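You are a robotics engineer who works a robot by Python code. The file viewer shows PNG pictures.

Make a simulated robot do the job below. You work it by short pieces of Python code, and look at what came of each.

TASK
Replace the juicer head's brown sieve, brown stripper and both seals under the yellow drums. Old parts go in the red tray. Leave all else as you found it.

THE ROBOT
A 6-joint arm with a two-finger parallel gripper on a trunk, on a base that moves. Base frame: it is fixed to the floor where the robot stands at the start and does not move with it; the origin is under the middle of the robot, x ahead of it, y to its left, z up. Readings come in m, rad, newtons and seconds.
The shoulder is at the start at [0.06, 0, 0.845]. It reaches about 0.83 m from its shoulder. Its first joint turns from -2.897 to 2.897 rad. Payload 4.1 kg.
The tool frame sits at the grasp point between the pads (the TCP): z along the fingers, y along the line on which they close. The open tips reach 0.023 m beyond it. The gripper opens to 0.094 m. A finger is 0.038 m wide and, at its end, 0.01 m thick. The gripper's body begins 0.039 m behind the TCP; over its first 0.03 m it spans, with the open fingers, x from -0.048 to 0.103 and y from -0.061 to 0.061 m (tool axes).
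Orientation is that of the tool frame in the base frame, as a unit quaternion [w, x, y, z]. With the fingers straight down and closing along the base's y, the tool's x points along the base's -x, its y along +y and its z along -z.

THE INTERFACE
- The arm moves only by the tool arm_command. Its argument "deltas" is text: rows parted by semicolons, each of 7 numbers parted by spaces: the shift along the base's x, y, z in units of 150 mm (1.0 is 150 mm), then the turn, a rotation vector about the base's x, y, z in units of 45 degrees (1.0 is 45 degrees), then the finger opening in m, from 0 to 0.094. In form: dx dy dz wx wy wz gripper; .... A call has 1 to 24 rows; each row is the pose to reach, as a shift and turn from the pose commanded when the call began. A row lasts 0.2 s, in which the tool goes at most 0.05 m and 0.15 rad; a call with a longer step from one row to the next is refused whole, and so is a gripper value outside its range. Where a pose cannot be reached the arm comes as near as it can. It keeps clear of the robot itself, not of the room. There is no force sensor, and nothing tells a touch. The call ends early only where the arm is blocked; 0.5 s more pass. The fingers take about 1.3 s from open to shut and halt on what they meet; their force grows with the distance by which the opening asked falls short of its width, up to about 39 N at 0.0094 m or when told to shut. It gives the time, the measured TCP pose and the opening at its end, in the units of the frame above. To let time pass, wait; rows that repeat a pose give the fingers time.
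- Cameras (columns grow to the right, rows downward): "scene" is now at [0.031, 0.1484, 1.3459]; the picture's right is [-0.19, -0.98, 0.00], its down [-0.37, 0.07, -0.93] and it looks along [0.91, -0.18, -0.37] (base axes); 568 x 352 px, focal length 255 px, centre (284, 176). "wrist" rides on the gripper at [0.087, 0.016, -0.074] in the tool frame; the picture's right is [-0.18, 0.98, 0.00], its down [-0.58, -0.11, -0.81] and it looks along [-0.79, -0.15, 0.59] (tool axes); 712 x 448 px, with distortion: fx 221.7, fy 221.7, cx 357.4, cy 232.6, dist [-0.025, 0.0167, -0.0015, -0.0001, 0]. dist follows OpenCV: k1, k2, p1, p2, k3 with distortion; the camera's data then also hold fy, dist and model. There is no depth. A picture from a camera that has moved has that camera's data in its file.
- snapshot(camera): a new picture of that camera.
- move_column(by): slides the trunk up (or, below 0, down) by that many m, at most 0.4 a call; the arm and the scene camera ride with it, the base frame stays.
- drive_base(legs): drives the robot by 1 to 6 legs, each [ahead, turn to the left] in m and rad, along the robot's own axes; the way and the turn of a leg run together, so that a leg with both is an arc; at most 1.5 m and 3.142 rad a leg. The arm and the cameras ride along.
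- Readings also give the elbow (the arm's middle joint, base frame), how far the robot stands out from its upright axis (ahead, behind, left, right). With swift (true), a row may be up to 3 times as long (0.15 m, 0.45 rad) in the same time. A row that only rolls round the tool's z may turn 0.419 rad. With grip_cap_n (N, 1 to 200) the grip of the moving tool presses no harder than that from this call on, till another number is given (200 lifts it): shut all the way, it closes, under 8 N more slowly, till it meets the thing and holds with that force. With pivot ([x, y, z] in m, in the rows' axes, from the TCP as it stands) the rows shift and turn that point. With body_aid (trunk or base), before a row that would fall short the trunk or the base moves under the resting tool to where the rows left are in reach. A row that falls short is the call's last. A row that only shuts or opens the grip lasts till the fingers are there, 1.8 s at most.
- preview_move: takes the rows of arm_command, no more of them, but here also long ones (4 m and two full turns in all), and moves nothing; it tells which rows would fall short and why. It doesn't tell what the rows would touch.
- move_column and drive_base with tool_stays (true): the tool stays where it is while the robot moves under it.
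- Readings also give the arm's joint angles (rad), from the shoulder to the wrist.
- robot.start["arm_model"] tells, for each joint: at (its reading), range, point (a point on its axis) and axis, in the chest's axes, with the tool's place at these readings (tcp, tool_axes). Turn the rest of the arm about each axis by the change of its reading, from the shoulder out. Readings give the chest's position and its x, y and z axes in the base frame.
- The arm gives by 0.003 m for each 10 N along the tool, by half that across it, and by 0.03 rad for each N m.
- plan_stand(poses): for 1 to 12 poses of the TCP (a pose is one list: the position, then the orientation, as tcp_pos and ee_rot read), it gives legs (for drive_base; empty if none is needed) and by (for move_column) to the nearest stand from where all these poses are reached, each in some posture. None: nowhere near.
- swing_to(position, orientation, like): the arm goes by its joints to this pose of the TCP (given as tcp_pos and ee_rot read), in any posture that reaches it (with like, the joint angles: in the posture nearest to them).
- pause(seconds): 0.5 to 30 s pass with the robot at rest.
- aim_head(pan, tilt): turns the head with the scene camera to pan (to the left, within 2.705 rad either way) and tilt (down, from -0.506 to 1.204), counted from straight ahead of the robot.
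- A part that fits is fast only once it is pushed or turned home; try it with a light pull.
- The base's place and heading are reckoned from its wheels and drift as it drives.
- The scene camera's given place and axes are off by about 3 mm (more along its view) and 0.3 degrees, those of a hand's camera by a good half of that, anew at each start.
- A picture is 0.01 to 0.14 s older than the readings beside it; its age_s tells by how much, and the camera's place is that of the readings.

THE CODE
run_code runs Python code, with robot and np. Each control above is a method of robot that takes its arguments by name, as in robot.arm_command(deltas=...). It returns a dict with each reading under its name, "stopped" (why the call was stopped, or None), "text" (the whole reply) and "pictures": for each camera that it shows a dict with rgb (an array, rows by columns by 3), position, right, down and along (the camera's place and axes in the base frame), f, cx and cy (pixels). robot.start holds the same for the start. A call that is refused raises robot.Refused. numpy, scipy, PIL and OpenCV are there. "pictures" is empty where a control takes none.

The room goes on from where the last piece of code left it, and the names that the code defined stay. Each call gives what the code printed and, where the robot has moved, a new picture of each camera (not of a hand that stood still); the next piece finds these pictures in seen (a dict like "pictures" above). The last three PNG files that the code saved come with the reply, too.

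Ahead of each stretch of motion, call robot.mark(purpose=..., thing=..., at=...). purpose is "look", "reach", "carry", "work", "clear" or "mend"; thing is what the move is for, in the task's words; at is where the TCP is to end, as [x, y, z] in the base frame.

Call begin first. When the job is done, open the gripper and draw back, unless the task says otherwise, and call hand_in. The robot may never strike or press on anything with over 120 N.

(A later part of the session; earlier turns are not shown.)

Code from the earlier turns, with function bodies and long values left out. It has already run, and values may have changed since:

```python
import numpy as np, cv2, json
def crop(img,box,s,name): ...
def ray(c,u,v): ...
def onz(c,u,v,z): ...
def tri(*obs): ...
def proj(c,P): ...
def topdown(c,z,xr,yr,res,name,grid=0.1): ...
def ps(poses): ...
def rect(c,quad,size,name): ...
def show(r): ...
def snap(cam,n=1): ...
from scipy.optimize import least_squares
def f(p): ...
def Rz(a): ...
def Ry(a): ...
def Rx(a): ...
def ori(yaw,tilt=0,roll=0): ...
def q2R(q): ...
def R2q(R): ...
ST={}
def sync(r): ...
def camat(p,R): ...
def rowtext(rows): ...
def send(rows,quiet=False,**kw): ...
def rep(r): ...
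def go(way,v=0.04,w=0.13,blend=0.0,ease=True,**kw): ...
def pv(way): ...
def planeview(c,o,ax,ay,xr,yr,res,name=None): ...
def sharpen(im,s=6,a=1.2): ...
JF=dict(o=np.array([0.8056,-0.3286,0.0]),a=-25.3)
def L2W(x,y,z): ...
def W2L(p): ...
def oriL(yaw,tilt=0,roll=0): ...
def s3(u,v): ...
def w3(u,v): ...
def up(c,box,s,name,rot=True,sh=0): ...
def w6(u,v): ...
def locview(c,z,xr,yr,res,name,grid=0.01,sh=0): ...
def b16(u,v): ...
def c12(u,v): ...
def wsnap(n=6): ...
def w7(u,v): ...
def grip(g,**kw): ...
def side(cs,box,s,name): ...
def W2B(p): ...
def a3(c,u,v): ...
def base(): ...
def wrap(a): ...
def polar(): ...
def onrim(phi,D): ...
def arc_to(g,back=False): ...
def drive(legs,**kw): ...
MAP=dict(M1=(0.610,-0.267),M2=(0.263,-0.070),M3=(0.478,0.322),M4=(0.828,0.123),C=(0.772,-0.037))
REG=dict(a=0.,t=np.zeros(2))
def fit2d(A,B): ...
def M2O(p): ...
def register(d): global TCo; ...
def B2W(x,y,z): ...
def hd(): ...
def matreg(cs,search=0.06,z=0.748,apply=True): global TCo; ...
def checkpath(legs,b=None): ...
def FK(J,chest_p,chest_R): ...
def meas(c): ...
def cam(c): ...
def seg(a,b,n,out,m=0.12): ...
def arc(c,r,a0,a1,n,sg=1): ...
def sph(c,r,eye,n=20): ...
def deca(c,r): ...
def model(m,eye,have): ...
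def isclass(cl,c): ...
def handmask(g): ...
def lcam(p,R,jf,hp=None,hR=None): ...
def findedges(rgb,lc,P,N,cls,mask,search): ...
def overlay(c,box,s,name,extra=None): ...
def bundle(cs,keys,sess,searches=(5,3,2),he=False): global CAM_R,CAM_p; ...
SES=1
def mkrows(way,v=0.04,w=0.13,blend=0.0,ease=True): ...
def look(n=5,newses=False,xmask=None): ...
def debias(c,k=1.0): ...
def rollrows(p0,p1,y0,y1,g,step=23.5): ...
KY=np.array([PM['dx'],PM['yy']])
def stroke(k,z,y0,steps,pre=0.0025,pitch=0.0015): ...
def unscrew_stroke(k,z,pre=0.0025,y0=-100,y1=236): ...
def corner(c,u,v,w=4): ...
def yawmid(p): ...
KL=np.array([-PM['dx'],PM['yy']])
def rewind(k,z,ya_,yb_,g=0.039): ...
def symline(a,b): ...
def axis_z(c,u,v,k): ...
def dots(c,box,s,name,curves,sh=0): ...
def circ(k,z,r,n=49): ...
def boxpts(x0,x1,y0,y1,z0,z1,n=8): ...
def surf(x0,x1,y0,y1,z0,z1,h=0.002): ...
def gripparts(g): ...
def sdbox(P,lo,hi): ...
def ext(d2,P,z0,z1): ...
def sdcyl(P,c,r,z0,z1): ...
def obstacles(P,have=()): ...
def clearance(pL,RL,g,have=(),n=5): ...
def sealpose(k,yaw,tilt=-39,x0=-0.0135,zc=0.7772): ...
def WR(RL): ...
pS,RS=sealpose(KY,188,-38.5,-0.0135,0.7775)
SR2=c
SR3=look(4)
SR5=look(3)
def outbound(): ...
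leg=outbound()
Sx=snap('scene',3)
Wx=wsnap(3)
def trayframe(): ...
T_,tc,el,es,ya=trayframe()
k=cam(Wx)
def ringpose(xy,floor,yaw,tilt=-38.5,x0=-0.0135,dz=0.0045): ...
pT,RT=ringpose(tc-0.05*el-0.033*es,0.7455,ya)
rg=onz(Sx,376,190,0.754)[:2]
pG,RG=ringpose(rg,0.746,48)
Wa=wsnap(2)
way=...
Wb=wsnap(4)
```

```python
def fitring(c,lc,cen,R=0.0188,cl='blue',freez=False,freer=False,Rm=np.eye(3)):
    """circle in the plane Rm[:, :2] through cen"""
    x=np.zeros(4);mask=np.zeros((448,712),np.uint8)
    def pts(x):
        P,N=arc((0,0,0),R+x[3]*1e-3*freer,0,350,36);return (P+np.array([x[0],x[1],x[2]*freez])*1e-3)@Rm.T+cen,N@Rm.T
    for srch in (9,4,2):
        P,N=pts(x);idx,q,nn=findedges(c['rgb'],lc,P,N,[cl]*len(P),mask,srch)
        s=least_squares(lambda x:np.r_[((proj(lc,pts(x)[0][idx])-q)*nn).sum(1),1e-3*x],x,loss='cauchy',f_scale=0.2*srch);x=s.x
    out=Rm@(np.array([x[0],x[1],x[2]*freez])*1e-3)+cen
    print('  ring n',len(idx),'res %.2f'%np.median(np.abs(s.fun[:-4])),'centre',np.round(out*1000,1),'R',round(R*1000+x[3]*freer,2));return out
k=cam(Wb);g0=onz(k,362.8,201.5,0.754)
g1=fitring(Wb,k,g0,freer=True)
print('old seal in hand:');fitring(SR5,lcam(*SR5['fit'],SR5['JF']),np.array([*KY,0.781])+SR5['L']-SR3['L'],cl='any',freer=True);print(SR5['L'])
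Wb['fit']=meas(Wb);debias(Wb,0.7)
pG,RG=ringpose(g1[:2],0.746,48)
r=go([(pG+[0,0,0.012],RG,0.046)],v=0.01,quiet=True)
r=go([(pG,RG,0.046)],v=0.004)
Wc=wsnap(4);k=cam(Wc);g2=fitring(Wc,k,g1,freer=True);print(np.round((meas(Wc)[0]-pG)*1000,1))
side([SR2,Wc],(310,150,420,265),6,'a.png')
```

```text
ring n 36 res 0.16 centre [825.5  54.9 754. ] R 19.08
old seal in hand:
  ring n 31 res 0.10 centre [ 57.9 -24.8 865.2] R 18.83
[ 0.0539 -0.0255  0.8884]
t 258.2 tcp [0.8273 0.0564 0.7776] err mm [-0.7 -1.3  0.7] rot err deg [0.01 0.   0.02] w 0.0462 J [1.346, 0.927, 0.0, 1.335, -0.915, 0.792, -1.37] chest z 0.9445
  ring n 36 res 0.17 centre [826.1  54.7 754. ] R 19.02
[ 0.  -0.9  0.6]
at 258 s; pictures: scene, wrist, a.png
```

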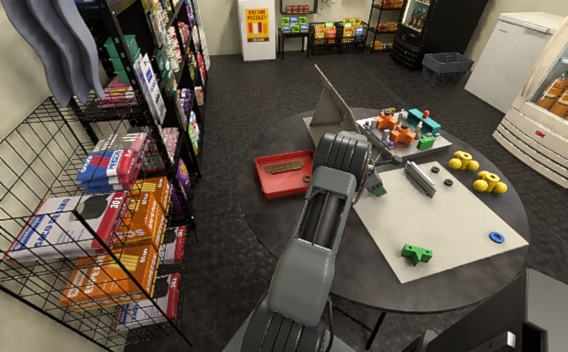

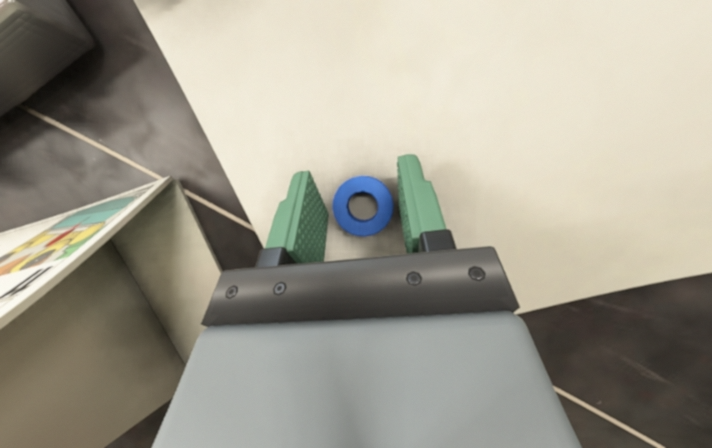

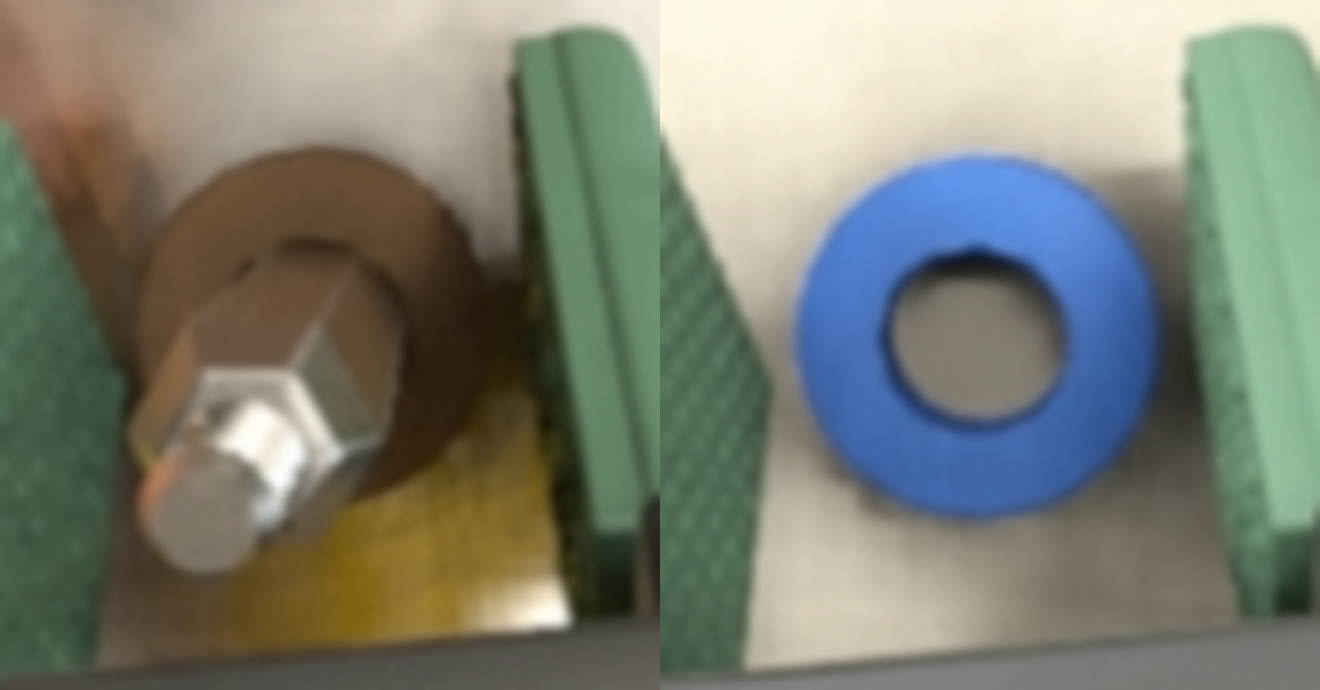

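```python
r=send([(pG+np.array([0.0007,0.0009,-0.0003]),RG,0.042)],quiet=True)
r=grip(0.0)
robot.mark(purpose="carry", thing="new blue seal to the right yellow drum's shaft", at=[0.92,-0.39,0.80])
carry=B2W(0.33,-0.35,0.99);Rc=ori(hd()+70,-38.5)
way=[(ST['p']+[0,0.003,0.05],RG,0.0),(np.array([0.86,0.17,0.92]),ori(60,-38.5),0.0),(carry,Rc,0.0)]
r=go(way,blend=0.03)
Wd=wsnap(3);side([SR5,Wd],(310,150,420,265),6,'a.png')
def inbound(phi=247,D=0.795):
    leg=arc_to(onrim(175+REG['a'],0.81),back=True);b,g=checkpath([leg]);assert g>0.04
    drive([leg]);Sx=snap('scene',2);matreg([Sx],z=0.746)
    leg=arc_to(onrim(phi+REG['a'],D),back=True);leg[0]*=1.03;b,g=checkpath([leg]);assert g>0.04
    drive([leg]);Sx=snap('scene',2);matreg([Sx],z=0.746)
    t=wrap(np.radians(56+REG['a'])-base()[2])*1.04;b,g=checkpath([[0,t]]);return t,g
assert r['gripper_width']>0.03
t,g=inbound()
```

```text
t 259.6 tcp [0.8284 0.0574 0.7781] err mm [-0.3 -1.2  1.5] rot err deg [0.   0.12 0.1 ] w 0.0359 J [1.346, 0.925, 0.0, 1.339, -0.915, 0.791, -1.37] chest z 0.9444
t 262.9 tcp [1.0125 0.3467 0.9893] err mm [ 1.3 -0.1 -0.7] rot err deg [ 0.03 -0.04  0.07] w 0.0359 J [0.684, 0.141, 0.0, 1.899, -0.77, 1.004, -1.508] chest z 0.9444
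end [0.0886 0.0174] 88.0 rim gap 0.102 foot gap 0.116 other 0.189
t 267.6 tcp [0.4662 0.3146 0.9898] q [ 0.071  0.921 -0.208  0.321] w 0.0359 base [0.0796, 0.0206, 1.475] J [0.686, 0.141, 0.0, 1.899, -0.77, 1.002, -1.51] chest z 0.9444 stopped None
polar [175.199   0.819  84.511]
matreg a -1.70 t [ 0.1298 -0.0157] inliers 80 / 81 normals sv [6.4 6.2]
polar [173.311   0.826  84.511]
end [ 0.5828 -0.8225] 157.2 rim gap 0.157 foot gap 0.144 other 0.242
t 273.1 tcp [ 0.4441 -0.371   0.9886] q [-0.128  0.871  0.365  0.303] w 0.0357 base [0.5989, -0.8279, 2.712] J [0.686, 0.141, 0.0, 1.899, -0.77, 1.004, -1.51] chest z 0.9439 stopped None
polar [248.159   0.81  155.386]
matreg a -3.21 t [0.1544 0.0085] inliers 61 / 65 normals sv [5.6 5.5]
polar [246.795   0.823 155.386]
end [ 0.5989 -0.8279] 48.7 rim gap 0.08 foot gap 0.083 other 1.091
at 273 s; pictures: scene, wrist, a.png
```

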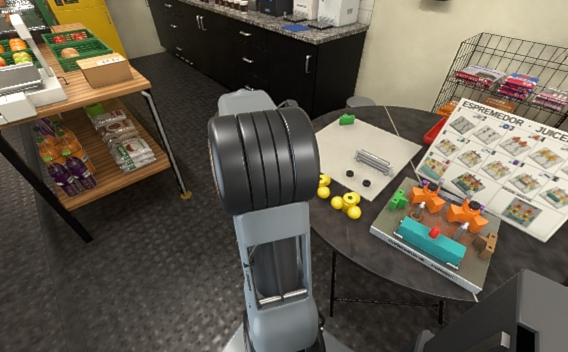

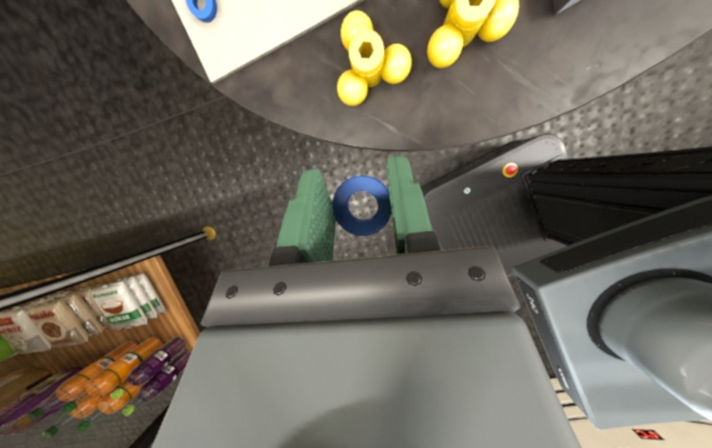

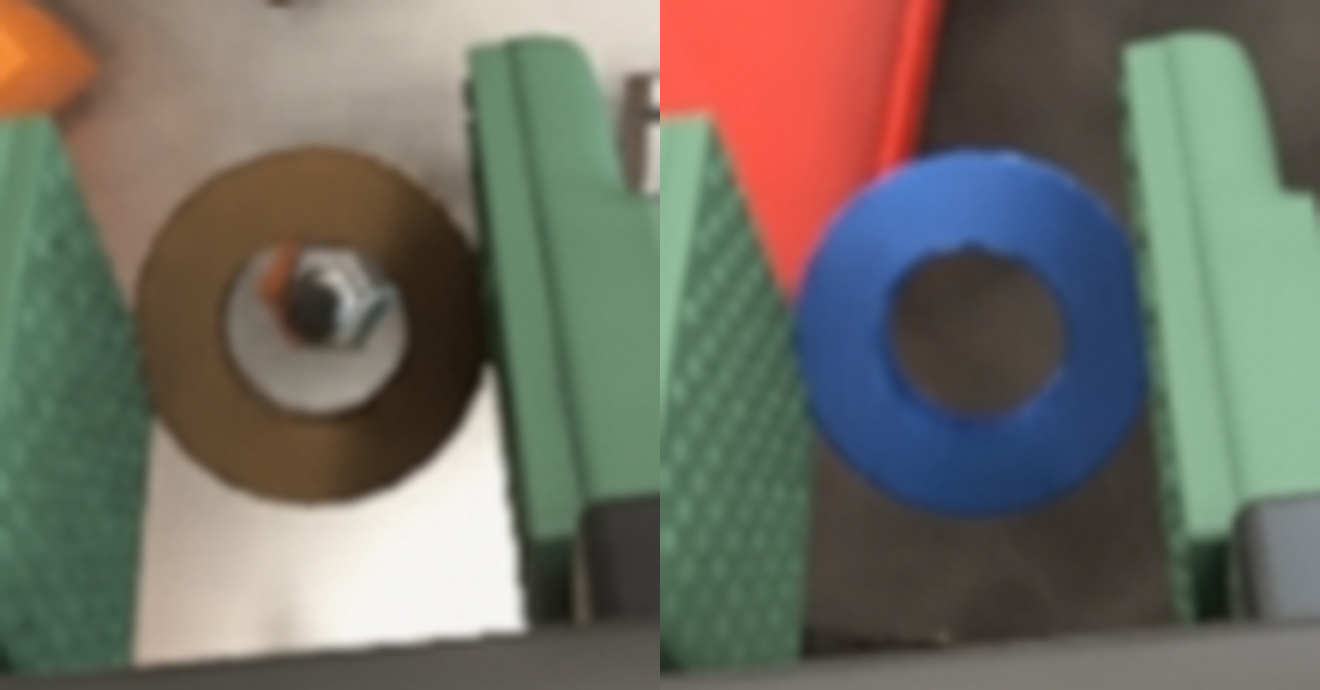

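```python
JFM=dict(o=(JF['o'][:2]-np.array([0.073,-0.0061]))@Rz(-0.54)[:2,:2],a=JF['a']+0.54);print(JFM)
def arrive(t):
    global SES
    drive([[0,t]]);r=robot.aim_head(pan=-0.35,tilt=0.85);ST['r']=r
    S=snap('scene',3);matreg([S],z=0.748)
    JF['o']=np.array([*M2O(JFM['o']),0]);JF['a']=JFM['a']+REG['a'];SES+=1;print(JF,W2L(ST['p']));return S
S=arrive(t)
robot.mark(purpose="carry", thing="new blue seal onto the right shaft", at=list(L2W(*pS)))
way=[(L2W(*(pS+[0.02,-0.02,0.15])),WR(RS),0.0),(L2W(*(pS+[0,0,0.105])),WR(RS),0.0)]
pv([(p,R) for p,R,g in way]+[(L2W(*pS),WR(RS))])
r=go(way,blend=0.03)
c=look(5,newses=True);SN0=c
overlay(c,(150,0,560,270),3,'a.png')
```

```text
{'o': array([ 0.8028, -0.3295]), 'a': np.float64(-25.236904734163193)}
t 277.9 tcp [ 1.0787 -0.7973  0.9891] q [ 0.162  0.822 -0.465  0.287] w 0.0357 base [0.5976, -0.833, 0.896] J [0.686, 0.141, 0.0, 1.899, -0.77, 1.002, -1.508] chest z 0.9439 stopped None
polar [246.851   0.828  51.337]
matreg a -0.57 t [ 0.1149 -0.0093] inliers 86 / 86 normals sv [6.6 6.5]
polar [249.651   0.831  51.452]
{'o': array([ 0.9144, -0.3468,  0.    ]), 'a': np.float64(-25.804398971402506)} [ 0.344  -0.3341  0.9891]
every row is in reach
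t 283.1 tcp [ 0.9514 -0.3925  0.9089] err mm [-1.  -0.4 -0. ] rot err deg [ 0.17  0.17 -0.06] w 0.0357 J [-0.213, 0.475, 0.0, 1.689, -0.798, 1.025, -1.278] chest z 0.9439
pts [96] median res px 0.19 pose corr [[0.0, 0.0, -0.1, -0.0, -0.1, 0.0]]
  TCP local mm [ 54.2 -23.5 908.2] cmd [ 54.3 -22.5 908.9] yaw/-tilt/roll [-171.95   38.27   -0.15] w 0.0357
at 283 s; pictures: scene, wrist, a.png
```

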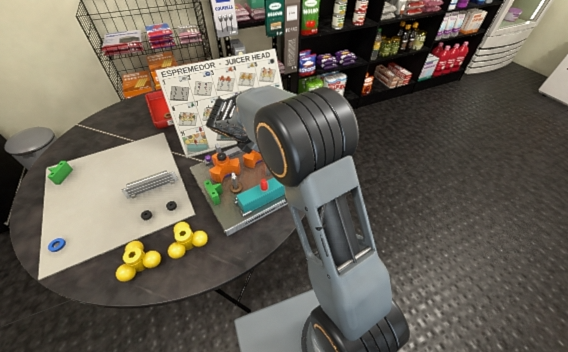

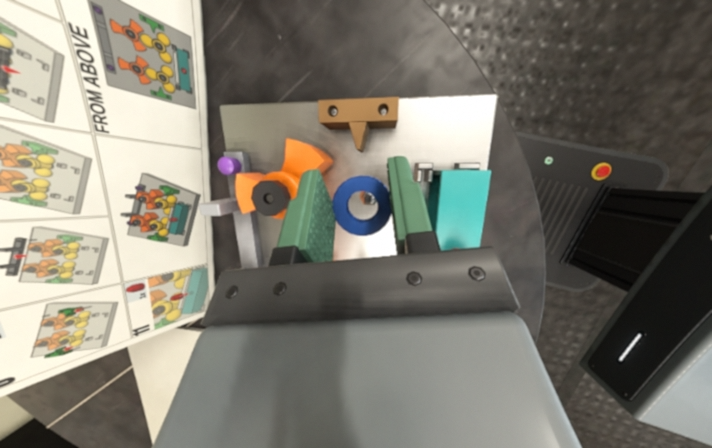

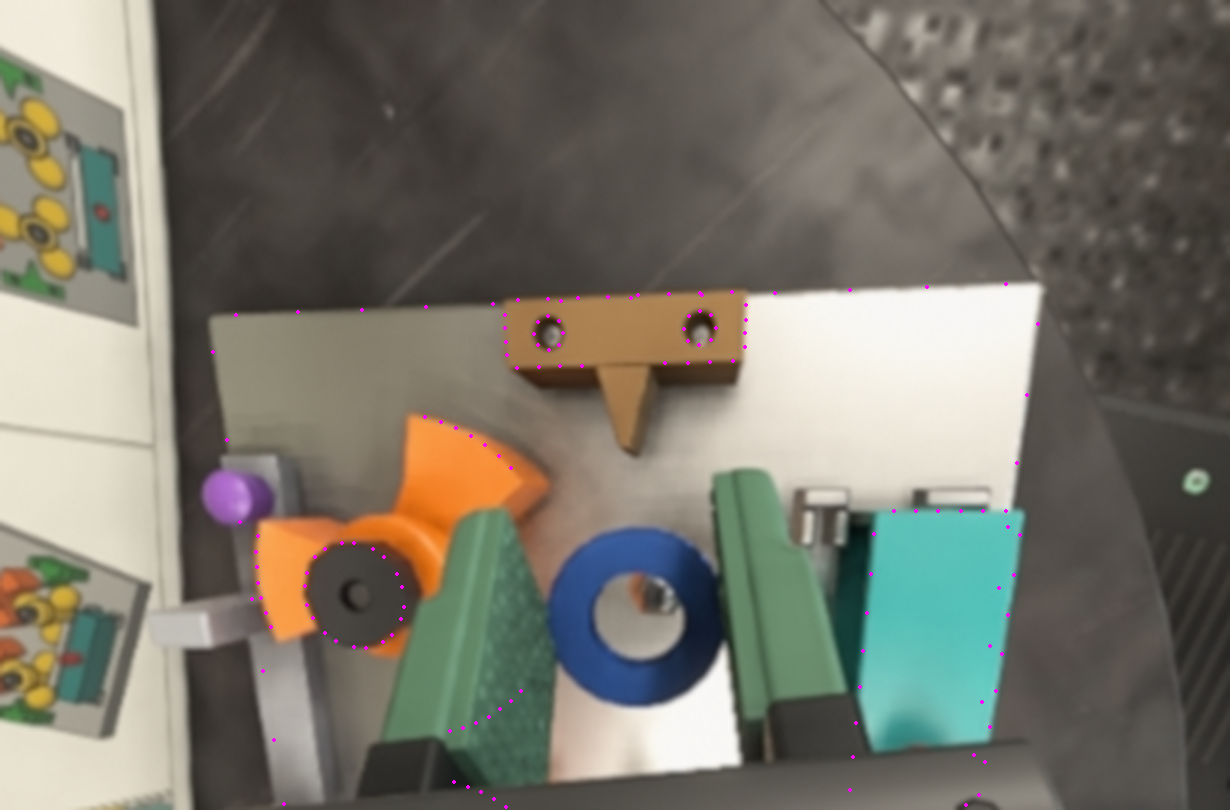

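```python
def heldring(c,dz=-0.0233):
    lc=lcam(*c['fit'],c['JF']);g=onz(lc,362.3,205.3,c['L'][2]+dz);g=fitring(c,lc,g,freer=True);return g-c['L']
off=heldring(c);print('ring minus TCP',off*1000)
debias(c,0.8)
pN=np.array([KY[0]-off[0],KY[1]-off[1],pS[2]])
r=go([(L2W(*(pN+[0,0,0.069])),WR(RS),0.0)],v=0.01)
c=look(4);SN1=c;o2=heldring(c);print('ring off axis mm',(c['L']+o2)[:2]*1000-KY*1000)
side([SN1],(320,165,405,245),9,'a.png')
```

```text
ring n 25 res 0.14 centre [ 57.3 -23.  884.9] R 18.99
ring minus TCP [  3.0879   0.5142 -23.3   ]
t 284.5 tcp [ 0.9519 -0.3929  0.8732] err mm [0.2 0.9 0.3] rot err deg [-0.31 -0.12  0.  ] w 0.0357 J [-0.215, 0.534, 0.0, 1.714, -0.843, 0.976, -1.204] chest z 0.9439
pts [99] median res px 0.21 pose corr [[-0.1, 0.1, 0.2, -0.2, -0.1, 0.2]]
  TCP local mm [ 54.4 -23.2 873.7] cmd [ 54.5 -24.3 872.9] yaw/-tilt/roll [-171.69   38.72    0.35] w 0.0357
  ring n 26 res 0.13 centre [ 57.7 -22.8 850.4] R 18.99
ring off axis mm [0.1388 0.9433]
at 285 s; pictures: scene, wrist, a.png
```

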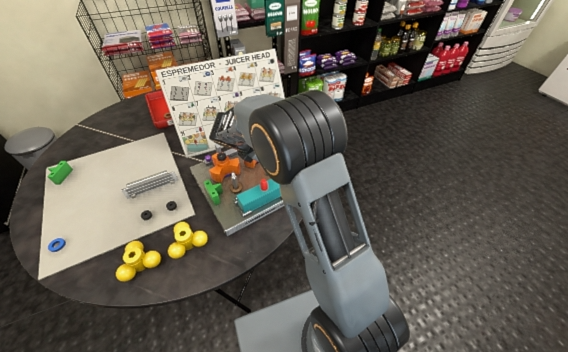

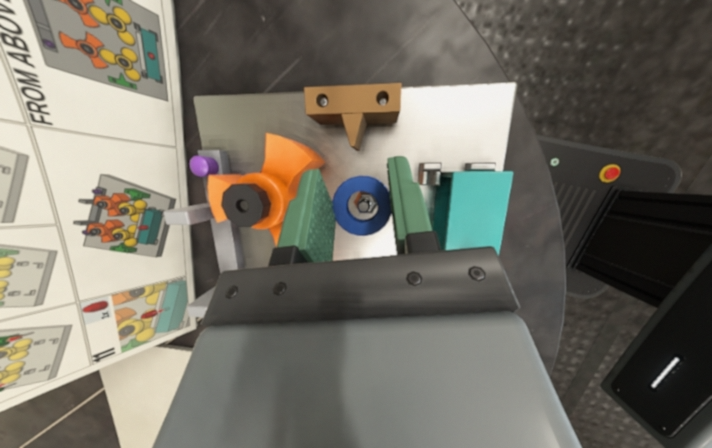

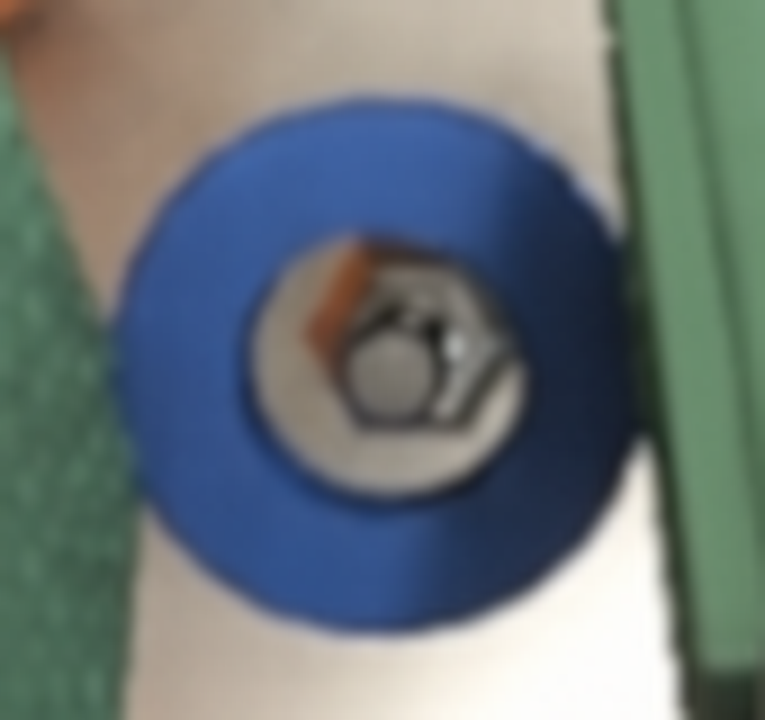

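```python
debias(c,0.7)
r=go([(L2W(*(pN+[0,0,0.045])),WR(RS),0.0),(L2W(*(pN+[0,0,0.010])),WR(RS),0.0)],v=0.007)
c=look(4);SN2=c;o2=heldring(c);print('ring off axis mm',(c['L']+o2)[:2]*1000-KY*1000)
assert c['L'][2]<pN[2]+0.0125
r=go([(L2W(*(pN+[0,0,-0.002])),WR(RS),0.0)],v=0.003)
c=look(4);SN3=c;o2=heldring(c)
side([SN2,SN3],(310,150,420,265),6,'a.png')
```

```text
t 286.8 tcp [ 0.952  -0.3957  0.8147] err mm [ 0.3 -1.9  0.8] rot err deg [0.28 0.15 0.19] w 0.0357 J [-0.209, 0.642, 0.0, 1.742, -0.918, 0.88, -1.073] chest z 0.9439
pts [98] median res px 0.22 pose corr [[0.7, 1.0, 0.8, 0.1, -0.6, -0.8]]
  TCP local mm [ 55.6 -24.4 814.5] cmd [ 54.5 -24.3 813.9] yaw/-tilt/roll [-172.07   38.29   -0.2 ] w 0.0357
  ring n 15 res 0.08 centre [ 58.8 -23.9 791.2] R 18.97
ring off axis mm [ 1.2095 -0.1581]
t 288.2 tcp [ 0.9529 -0.3939  0.8025] err mm [ 1.2 -0.1  0.6] rot err deg [0.17 0.17 0.15] w 0.0357 J [-0.211, 0.667, 0.0, 1.74, -0.934, 0.867, -1.049] chest z 0.944
pts [100] median res px 0.24 pose corr [[-0.5, 0.2, 1.0, -0.0, -0.4, -0.7]]
  TCP local mm [ 55.2 -23.9 803.4] cmd [ 54.5 -24.3 801.9] yaw/-tilt/roll [-172.03   38.38   -0.15] w 0.0357
  ring n 14 res 0.22 centre [ 58.4 -23.6 780.1] R 18.97
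at 288 s; pictures: scene, wrist, a.png
```

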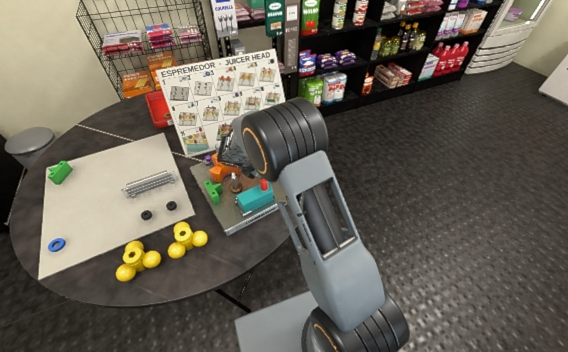

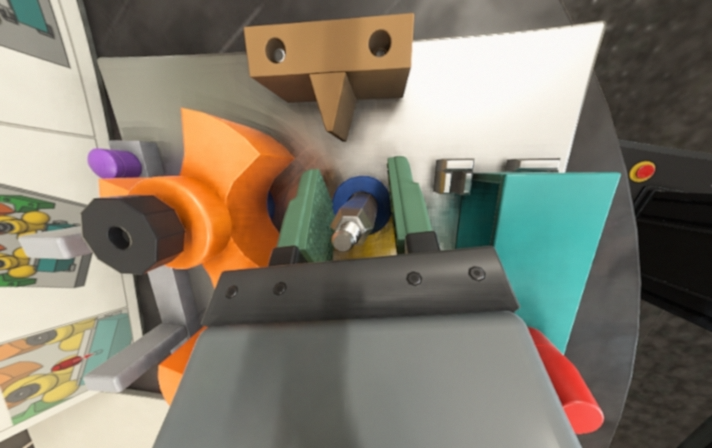

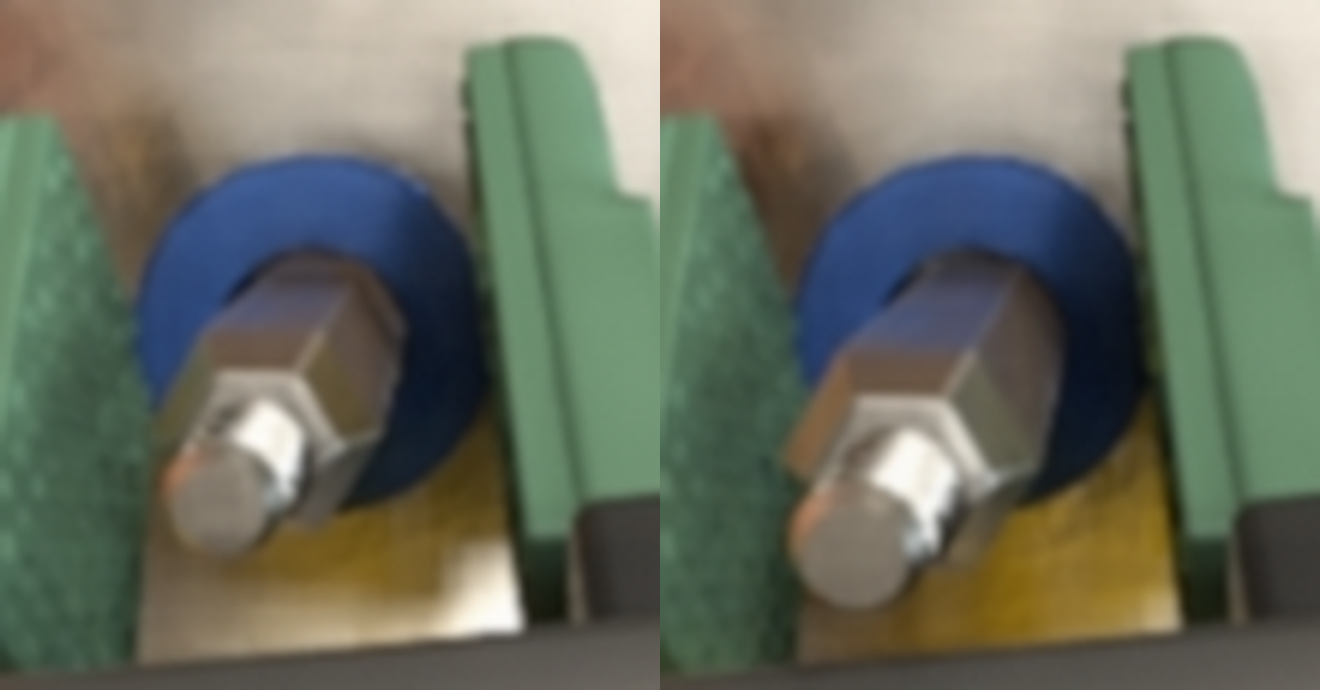

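```python
robot.mark(purpose="work", thing="new blue seal on the right shaft", at=list(L2W(*pN)))
r=send([(L2W(*(pN+[0,0,-0.004])),WR(RS),0.0)],quiet=True);c=look(3)
robot.mark(purpose="clear", thing="new blue seal on the right shaft", at=list(L2W(*(pN+[0,0,0.09]))))
r=send([(L2W(*(pN+[0,0,-0.0003])),WR(RS),0.0),(L2W(*(pN+[0,0,-0.0003])),WR(RS),0.0445)],quiet=True);SN4=look(3)
dots(SN4,(310,150,420,265),7,'a.png',[(circ(KY,0.781,0.0188),'magenta')]);
_obs=obstacles
def obstacles(P,have=()):
    o=_obs(P,have)
    for s_,n in ((1,'R'),(-1,'L')):
        xs=sorted((s_*0.12,s_*0.138));x=s_*P[:,0]
        d2=np.maximum.reduce([0.0975-x,x-0.121,(np.abs(P[:,1]+0.012)-(0.0015+(x-0.0975)*0.28))*0.96])
        o['strip'+n]=np.minimum(sdbox(P,(xs[0],-0.047,0.77),(xs[1],0.023,0.813)),ext(d2,P,0.77,0.812))
    return o
for yaw in (186,192,198,204):
    for tilt in (-36.5,-38.5):
        pL,RL=sealpose(KL,yaw,tilt,-0.0135,0.7775);print(yaw,tilt,clearance(pL,RL,0.044,n=6)[1:])
```

```text
pts [97] median res px 0.23 pose corr [[-0.6, 0.3, 1.0, 0.1, -0.4, -0.5]]
  TCP local mm [ 55.1 -23.9 803.3] cmd [ 54.5 -24.3 799.9] yaw/-tilt/roll [-171.99   38.47   -0.07] w 0.0357
pts [100] median res px 0.23 pose corr [[-1.2, 1.0, 0.1, 0.3, -0.6, -0.2]]
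  TCP local mm [ 55.8 -24.5 804. ] cmd [ 54.5 -24.3 803.6] yaw/-tilt/roll [-171.94   38.44   -0.02] w 0.0448
186 -36.5 [(2.2, 'rail', 'shaftL'), (3.1, 'fing', 'orangeL'), (6.3, 'fing', 'stripL'), (6.7, 'motor', 'stripL'), (7.4, 'fing', 'slotL')]
186 -38.5 [(3.2, 'fing', 'orangeL'), (4.1, 'motor', 'stripL'), (4.3, 'rail', 'shaftL'), (5.5, 'fing', 'stripL'), (6.6, 'rail', 'stripL')]
192 -36.5 [(2.2, 'rail', 'shaftL'), (3.0, 'fing', 'stripL'), (4.8, 'fing', 'orangeL'), (5.9, 'fing', 'slotL'), (6.7, 'motor', 'stripL')]
192 -38.5 [(1.4, 'fing', 'stripL'), (4.1, 'motor', 'stripL'), (4.3, 'rail', 'shaftL'), (4.8, 'fing', 'orangeL'), (5.6, 'fing', 'slotL')]
198 -36.5 [(1.6, 'fing', 'stripL'), (2.2, 'rail', 'shaftL'), (3.3, 'rail', 'teal'), (4.8, 'fing', 'slotL'), (5.9, 'fing', 'orangeL')]
198 -38.5 [(1.1, 'fing', 'plate'), (3.3, 'rail', 'teal'), (4.1, 'motor', 'stripL'), (4.3, 'rail', 'shaftL'), (4.4, 'fing', 'slotL')]
204 -36.5 [(-0.1, 'fing', 'stripL'), (1.2, 'fing', 'plate'), (2.2, 'rail', 'shaftL'), (5.2, 'fing', 'slotL'), (6.7, 'motor', 'stripL')]
204 -38.5 [(-1.0, 'rail', 'teal'), (1.1, 'fing', 'plate'), (4.1, 'motor', 'stripL'), (4.3, 'fing', 'slotL'), (4.3, 'rail', 'shaftL')]
at 290 s; pictures: scene, wrist, a.png
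```

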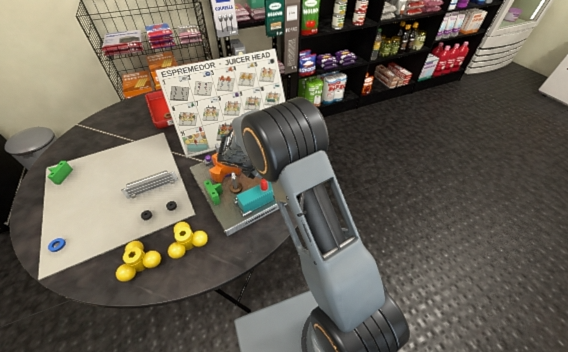

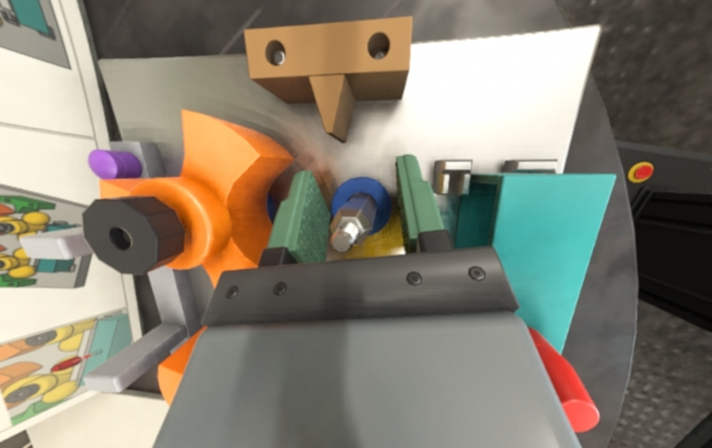

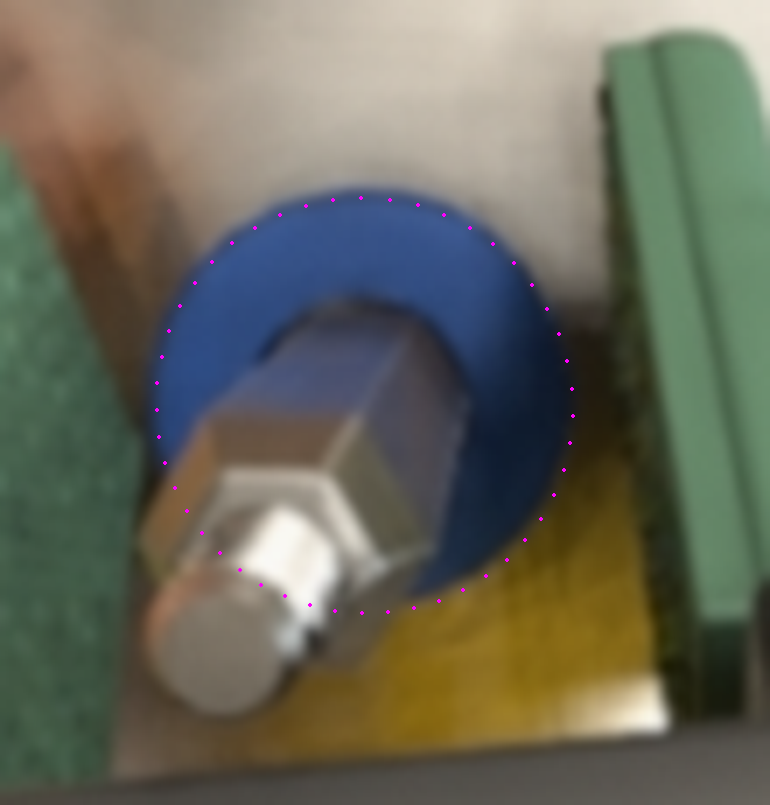

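```python
pL_,_=sealpose(KL,188,-38.5,-0.0135,0.7775);print(clearance(pL_,RS,0.0445))
debias(SN4,0.6)
robot.mark(purpose="reach", thing="old seal under the left yellow drum", at=list(L2W(*pL_)))
r=go([(L2W(*(pN+[0,0,0.03])),WR(RS),0.0445)],v=0.012,ease=False,quiet=True)
way=[(L2W(*(pN+[0,0,0.108])),WR(RS),0.0445),(L2W(*(pL_+[0,0,0.108])),WR(RS),0.0445),(L2W(*(pL_+[0,0,0.07])),WR(RS),0.0445)]
r=go(way,v=0.03,blend=0.02)
c=look(4);SL0=c;debias(c,0.6)
r=go([(L2W(*(pL_+[0,0,0.014])),WR(RS),0.0445)],v=0.012)
c=look(5);SL1=c
print(clearance(c['L'],Rz(JF['a']).T@c['fit'][1],0.0445))
dots(c,(300,150,420,265),7,'b.png',[(circ(KL,0.781,0.0188),'magenta'),(circ(KL,0.850,0.003,25),'red')],0.4);overlay(c,(100,0,620,270),2.5,'a.png')
```

```text
[(1.1, 'fing', 'plate'), (3.5, 'fing', 'orangeL'), (4.1, 'motor', 'stripL'), (4.3, 'rail', 'shaftL'), (4.4, 'fing', 'stripL')]
t 293.2 tcp [ 0.8472 -0.3458  0.8736] err mm [-0.5 -2.8 -0.3] rot err deg [-0.08 -0.05  0.07] w 0.0448 J [-0.454, 0.557, 0.0, 1.672, -0.759, 1.119, -1.066] chest z 0.9439
pts [74] median res px 0.21 pose corr [[0.9, 0.2, 0.4, 0.1, -0.3, -0.3]]
  TCP local mm [-60.  -26.2 873.9] cmd [-61.3 -24.3 873.9] yaw/-tilt/roll [-171.89   38.54    0.06] w 0.0448
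t 295.0 tcp [ 0.8489 -0.3419  0.8186] err mm [1.2 1.1 0.7] rot err deg [0.16 0.06 0.15] w 0.0448 J [-0.454, 0.668, 0.0, 1.679, -0.805, 1.033, -0.972] chest z 0.9439
pts [42] median res px 0.21 pose corr [[-0.1, 0.1, -0.3, -0.3, -0.0, 0.1]]
  TCP local mm [-60.5 -23.2 818.1] cmd [-61.3 -24.3 817.9] yaw/-tilt/roll [-171.91   38.42   -0.03] w 0.0448
[(5.2, 'fing', 'orangeL'), (11.1, 'fing', 'slotL'), (11.6, 'fing', 'stripL'), (13.2, 'fing', 'shaftL'), (13.9, 'rail', 'shaftL')]
at 295 s; pictures: scene, wrist, b.png, a.png
```

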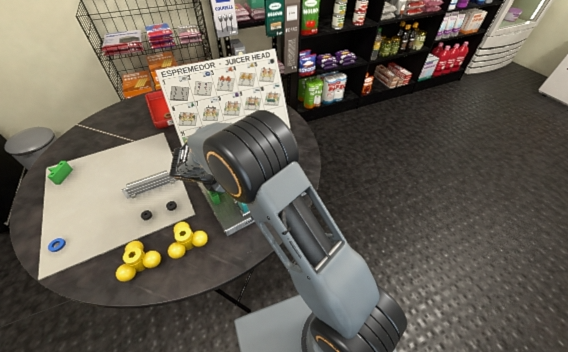

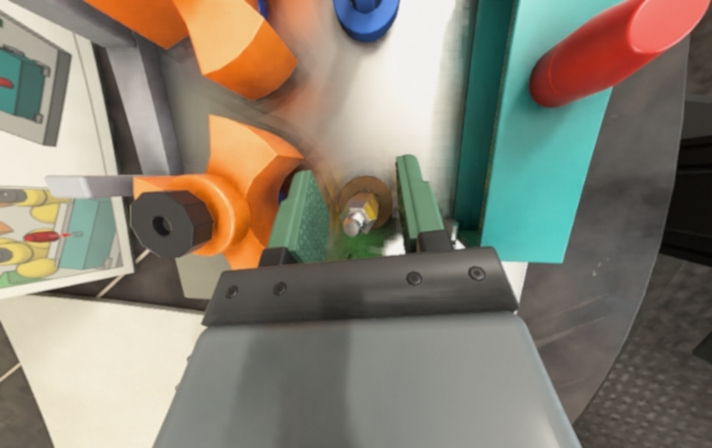

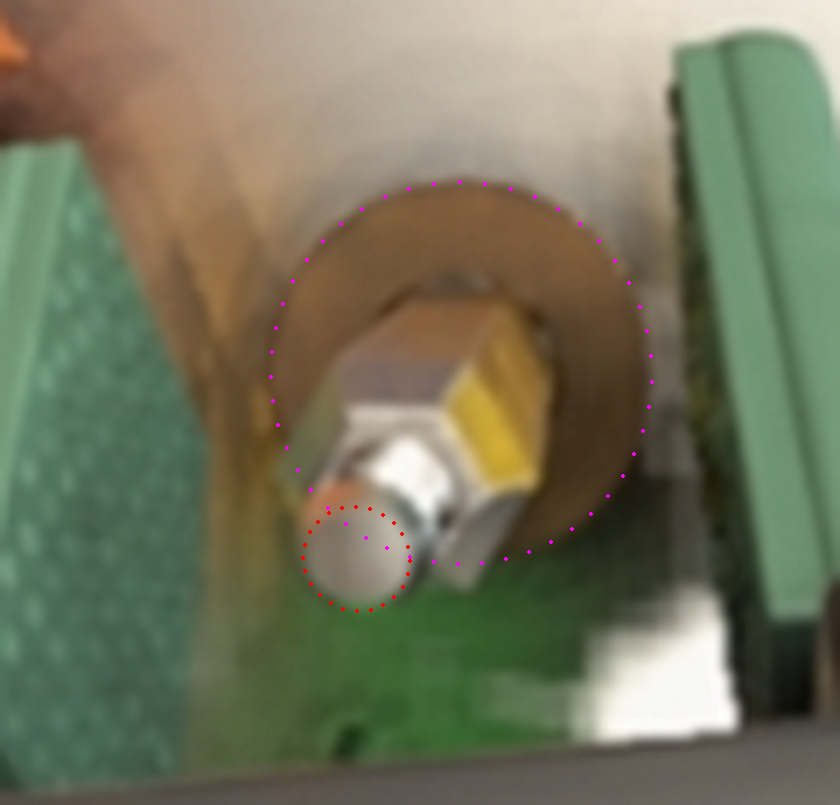

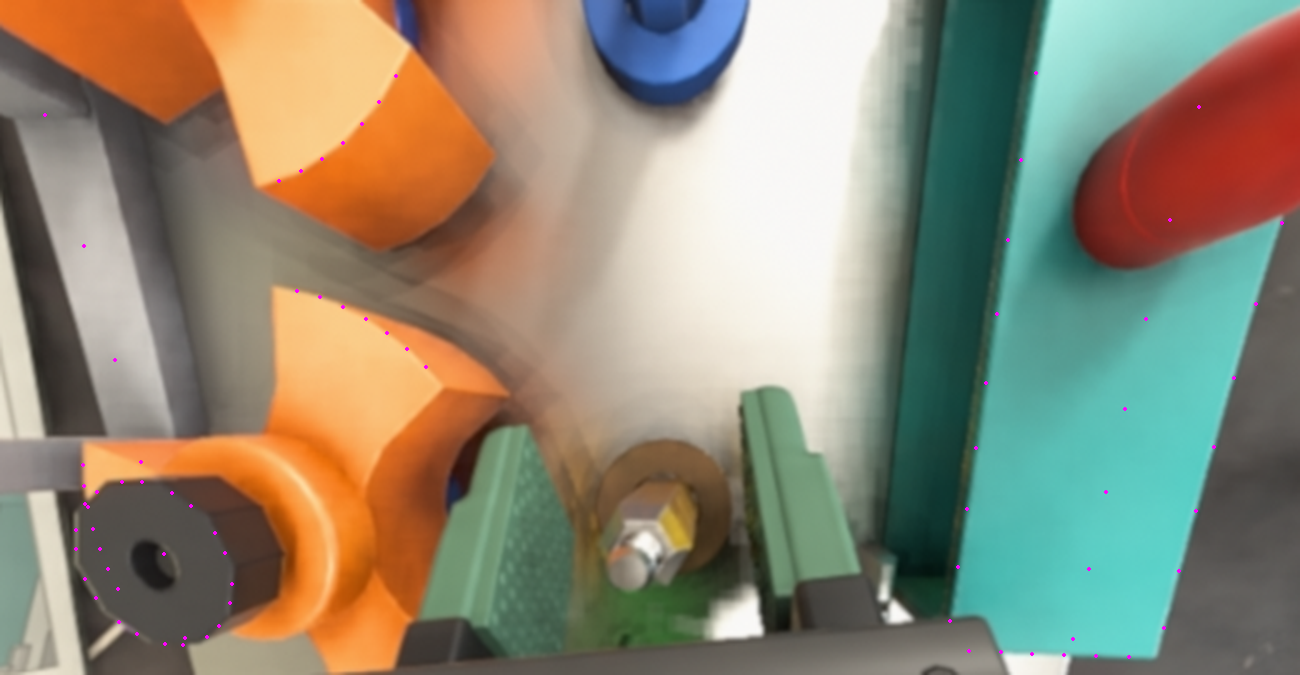

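```python
debias(c,0.7)
r=go([(L2W(*pL_),WR(RS),0.0445)],v=0.004)
c=look(4);SL2=c
print(clearance(c['L'],Rz(JF['a']).T@c['fit'][1],0.0445))
assert c['L'][2]<pL_[2]+0.0016
r=grip(0.0);SL3=look(3)
robot.mark(purpose="work", thing="old seal under the left yellow drum", at=list(L2W(*(pL_+[0,0,0.09]))))
r=go([(L2W(*(pL_+[0,0,0.012])),None,0.0)],v=0.004,ease=False,quiet=True)
c=look(3);SL4=c;assert c['L'][2]>pL_[2]+0.009
debias(c,0.6)
r=go([(L2W(*(pL_+[0,0,0.088])),WR(RS),0.0)],v=0.012)
SL5=look(3)
side([SL3,SL4,SL5],(310,150,420,265),4.2,'a.png')
```

```text
t 296.2 tcp [ 0.8469 -0.3438  0.8059] err mm [-0.8 -0.8  2. ] rot err deg [ 0.2   0.5  -0.48] w 0.0448 J [-0.454, 0.691, 0.0, 1.679, -0.803, 1.019, -0.949] chest z 0.9441
pts [39] median res px 0.28 pose corr [[0.5, 0.5, 0.4, -0.0, -0.6, 0.3]]
  TCP local mm [-61.9 -24.6 806.8] cmd [-61.3 -24.3 803.9] yaw/-tilt/roll [-172.51   37.99   -0.09] w 0.0448
[(3.7, 'fing', 'orangeL'), (4.0, 'fing', 'plate'), (5.2, 'fing', 'stripL'), (6.0, 'rail', 'shaftL'), (6.5, 'fing', 'slotL')]
Traceback (most recent call last):
  File "code88", line 6, in <module>
    assert c['L'][2]<pL_[2]+0.0016
           ^^^^^^^^^^^^^^^^^^^^^^^
AssertionError
at 296 s; pictures: scene, wrist
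```

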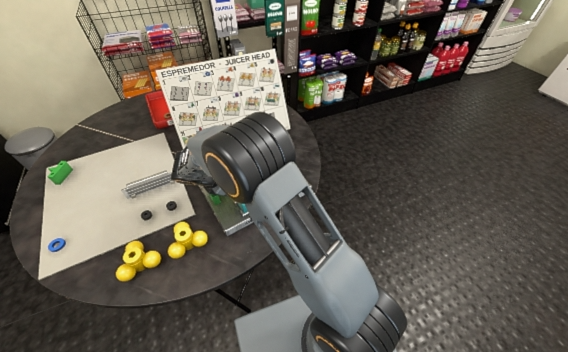

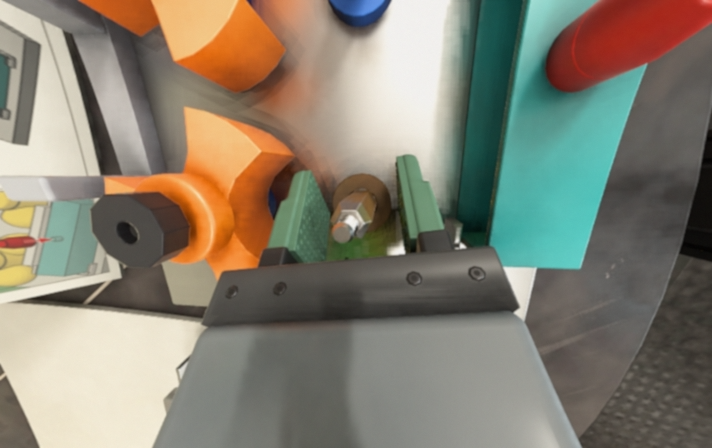

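```python
pM,RM=sealpose(KL,-8,-38.5,-0.0135,0.7775);print(pM,clearance(pM,RM,0.0445))
robot.mark(purpose="mend", thing="old seal under the left yellow drum", at=list(L2W(*pM)))
way=[(L2W(*(pL_+[0,0,0.10])),WR(RS),0.0445),(L2W(*KL,0.925),oriL(140,-22),0.0445),(L2W(*KL,0.925),oriL(90,-10),0.0445),(L2W(*KL,0.925),oriL(40,-22),0.0445),(L2W(*(pM+[0,0,0.10])),WR(RM),0.0445),(L2W(*(pM+[0,0,0.075])),WR(RM),0.0445)]
pv([(p,R) for p,R,g in way]+[(L2W(*pM),WR(RM))])
r=go([(L2W(*(pL_+[0,0,0.03])),WR(RS),0.0445)],v=0.012,ease=False,quiet=True)
r=go(way,v=0.025,w=0.24,blend=0.012,swift=True)
c=look(4);SL0=c;overlay(c,(100,0,620,270),2.5,'a.png')
```

```text
[-0.0539 -0.0243  0.8039] [(1.1, 'fing', 'plate'), (3.5, 'fing', 'orangeL'), (4.3, 'rail', 'shaftL'), (6.0, 'rail', 'teal'), (9.0, 'house', 'teal')]
would fall short: row 5, 6, 7 (row 5: joint 6 at its end (1 is at the shoulder); short by 0.006 m and 1.536 rad; another posture of the arm reaches the last pose; with body_aid the robot looks for a place from which the rows are in reach)
t 302.0 tcp [ 0.8531 -0.3444  0.8792] err mm [-1.2  1.8  0.3] rot err deg [ 0.03 -0.12 -0.39] w 0.0448 J [0.007, 0.56, 0.0, 1.651, 0.752, 1.133, 1.08] chest z 0.9439
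pts [90] median res px 0.18 pose corr [[1.2, -1.0, -0.4, -0.2, -0.1, -0.1]]
  TCP local mm [-54.3 -22.8 878.4] cmd [-53.9 -24.3 878.9] yaw/-tilt/roll [-8.38 38.39  0.03] w 0.0448
at 302 s; pictures: scene, wrist, a.png
```

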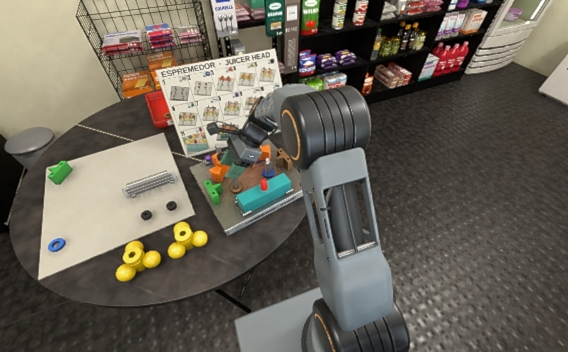

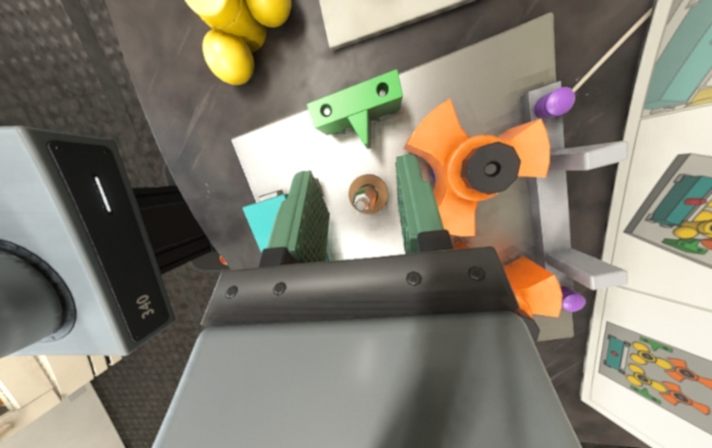

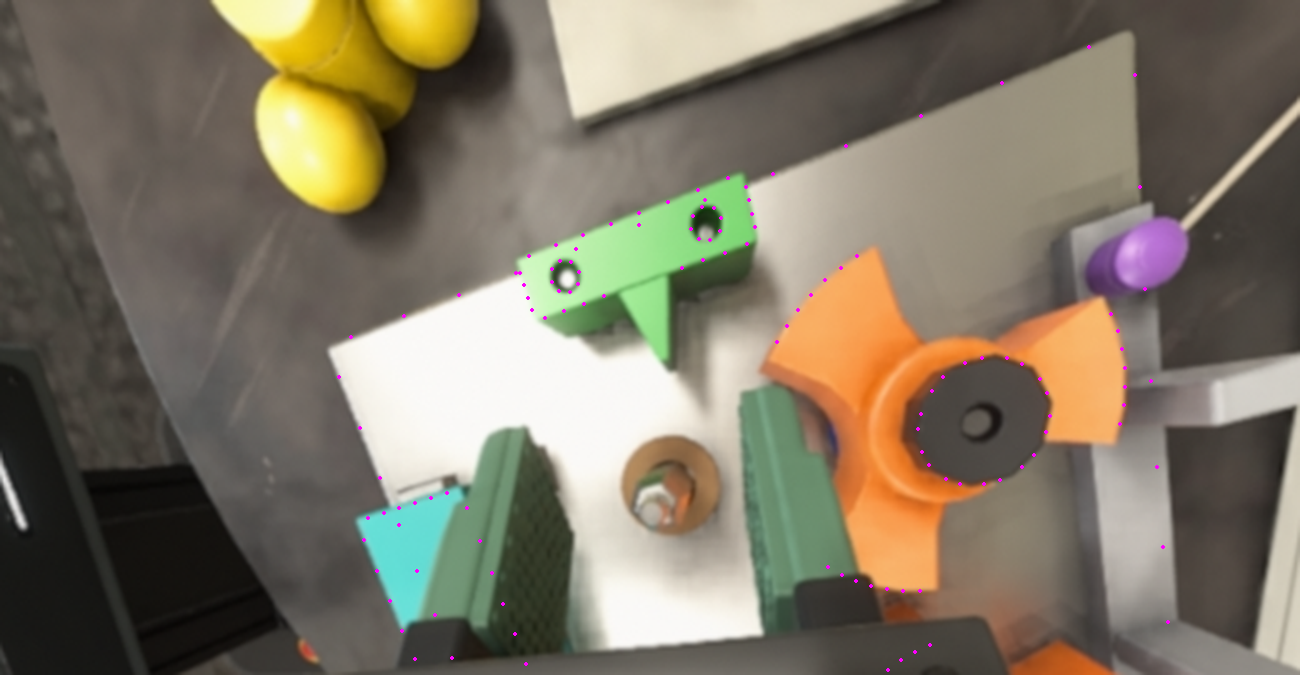

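```python
robot.mark(purpose="reach", thing="old seal under the left yellow drum", at=list(L2W(*pM)))
debias(c,0.6)
r=go([(L2W(*(pM+[0,0,0.014])),WR(RM),0.0445)],v=0.012)
c=look(4);SL1=c;cl=clearance(c['L'],Rz(JF['a']).T@c['fit'][1],0.0445);print(cl)
debias(c,0.7)
r=go([(L2W(*pM),WR(RM),0.0445)],v=0.004)
c=look(4);SL2=c
print(clearance(c['L'],Rz(JF['a']).T@c['fit'][1],0.0445))
assert c['L'][2]<pM[2]+0.0016
r=grip(0.0);SL3=look(3)
robot.mark(purpose="work", thing="old seal under the left yellow drum", at=list(L2W(*(pM+[0,0,0.09]))))
r=go([(L2W(*(pM+[0,0,0.012])),None,0.0)],v=0.004,ease=False,quiet=True)
c=look(3);SL4=c;assert c['L'][2]>pM[2]+0.009
debias(c,0.6)
r=go([(L2W(*(pM+[0,0,0.088])),WR(RM),0.0)],v=0.012)
SL5=look(3)
side([SL3,SL4,SL5],(310,150,420,265),4.2,'a.png')
```

```text
t 303.9 tcp [ 0.8536 -0.3471  0.8175] err mm [-0.7 -0.9 -0.4] rot err deg [-0.05 -0.14 -0.22] w 0.0448 J [0.01, 0.667, 0.0, 1.684, 0.801, 1.035, 0.967] chest z 0.9439
pts [89] median res px 0.24 pose corr [[1.0, 0.2, 0.0, 0.2, 1.0, -0.8]]
  TCP local mm [-53.  -24.9 817.8] cmd [-53.9 -24.3 817.9] yaw/-tilt/roll [-8.28 38.43  0.01] w 0.0448
[(6.2, 'fing', 'orangeL'), (10.6, 'house', 'tap'), (11.1, 'rail', 'teal'), (11.7, 'fing', 'slotL'), (12.9, 'rail', 'tap')]
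t 305.3 tcp [ 0.8539 -0.3461  0.8036] err mm [-0.4  0.1 -0.3] rot err deg [-0.3   0.28  0.17] w 0.0448 J [0.01, 0.702, 0.0, 1.67, 0.806, 1.031, 0.949] chest z 0.9439
pts [70] median res px 0.31 pose corr [[0.7, 0.2, 0.9, 0.1, 0.5, -0.1]]
  TCP local mm [-52.8 -23.8 804.6] cmd [-53.9 -24.3 803.9] yaw/-tilt/roll [-8.14 38.58 -0.55] w 0.0448
[(1.5, 'fing', 'plate'), (2.8, 'fing', 'orangeL'), (5.6, 'rail', 'shaftL'), (7.0, 'rail', 'teal'), (8.6, 'motor', 'shaftR')]
t 306.3 tcp [ 0.8537 -0.3463  0.8034] err mm [-0.6 -0.1 -0.5] rot err deg [-0.3   0.28  0.17] w 0.0363 J [0.01, 0.703, 0.0, 1.67, 0.806, 1.03, 0.949] chest z 0.9439
pts [70] median res px 0.28 pose corr [[0.7, 0.2, 0.8, 0.1, 0.5, -0.1]]
  TCP local mm [-52.9 -24.  804.3] cmd [-53.9 -24.3 803.9] yaw/-tilt/roll [-8.14 38.57 -0.57] w 0.0363
pts [92] median res px 0.28 pose corr [[1.5, -0.6, 0.0, -0.0, 1.1, -0.8]]
  TCP local mm [-53.8 -24.3 817. ] cmd [-53.9 -24.3 815.9] yaw/-tilt/roll [-8.16 38.54 -0.61] w 0.0363
t 309.7 tcp [ 0.8526 -0.3457  0.8908] err mm [-1.7  0.5 -1.1] rot err deg [0.16 0.03 0.22] w 0.0363 J [0.01, 0.538, 0.0, 1.648, 0.747, 1.155, 1.087] chest z 0.9439
pts [95] median res px 0.22 pose corr [[1.0, -0.9, -0.7, 0.1, 0.2, -0.7]]
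  TCP local mm [-54.  -24.5 890.7] cmd [-53.9 -24.3 891.9] yaw/-tilt/roll [-7.66 38.62  0.24] w 0.0363
at 310 s; pictures: scene, wrist, a.png
```

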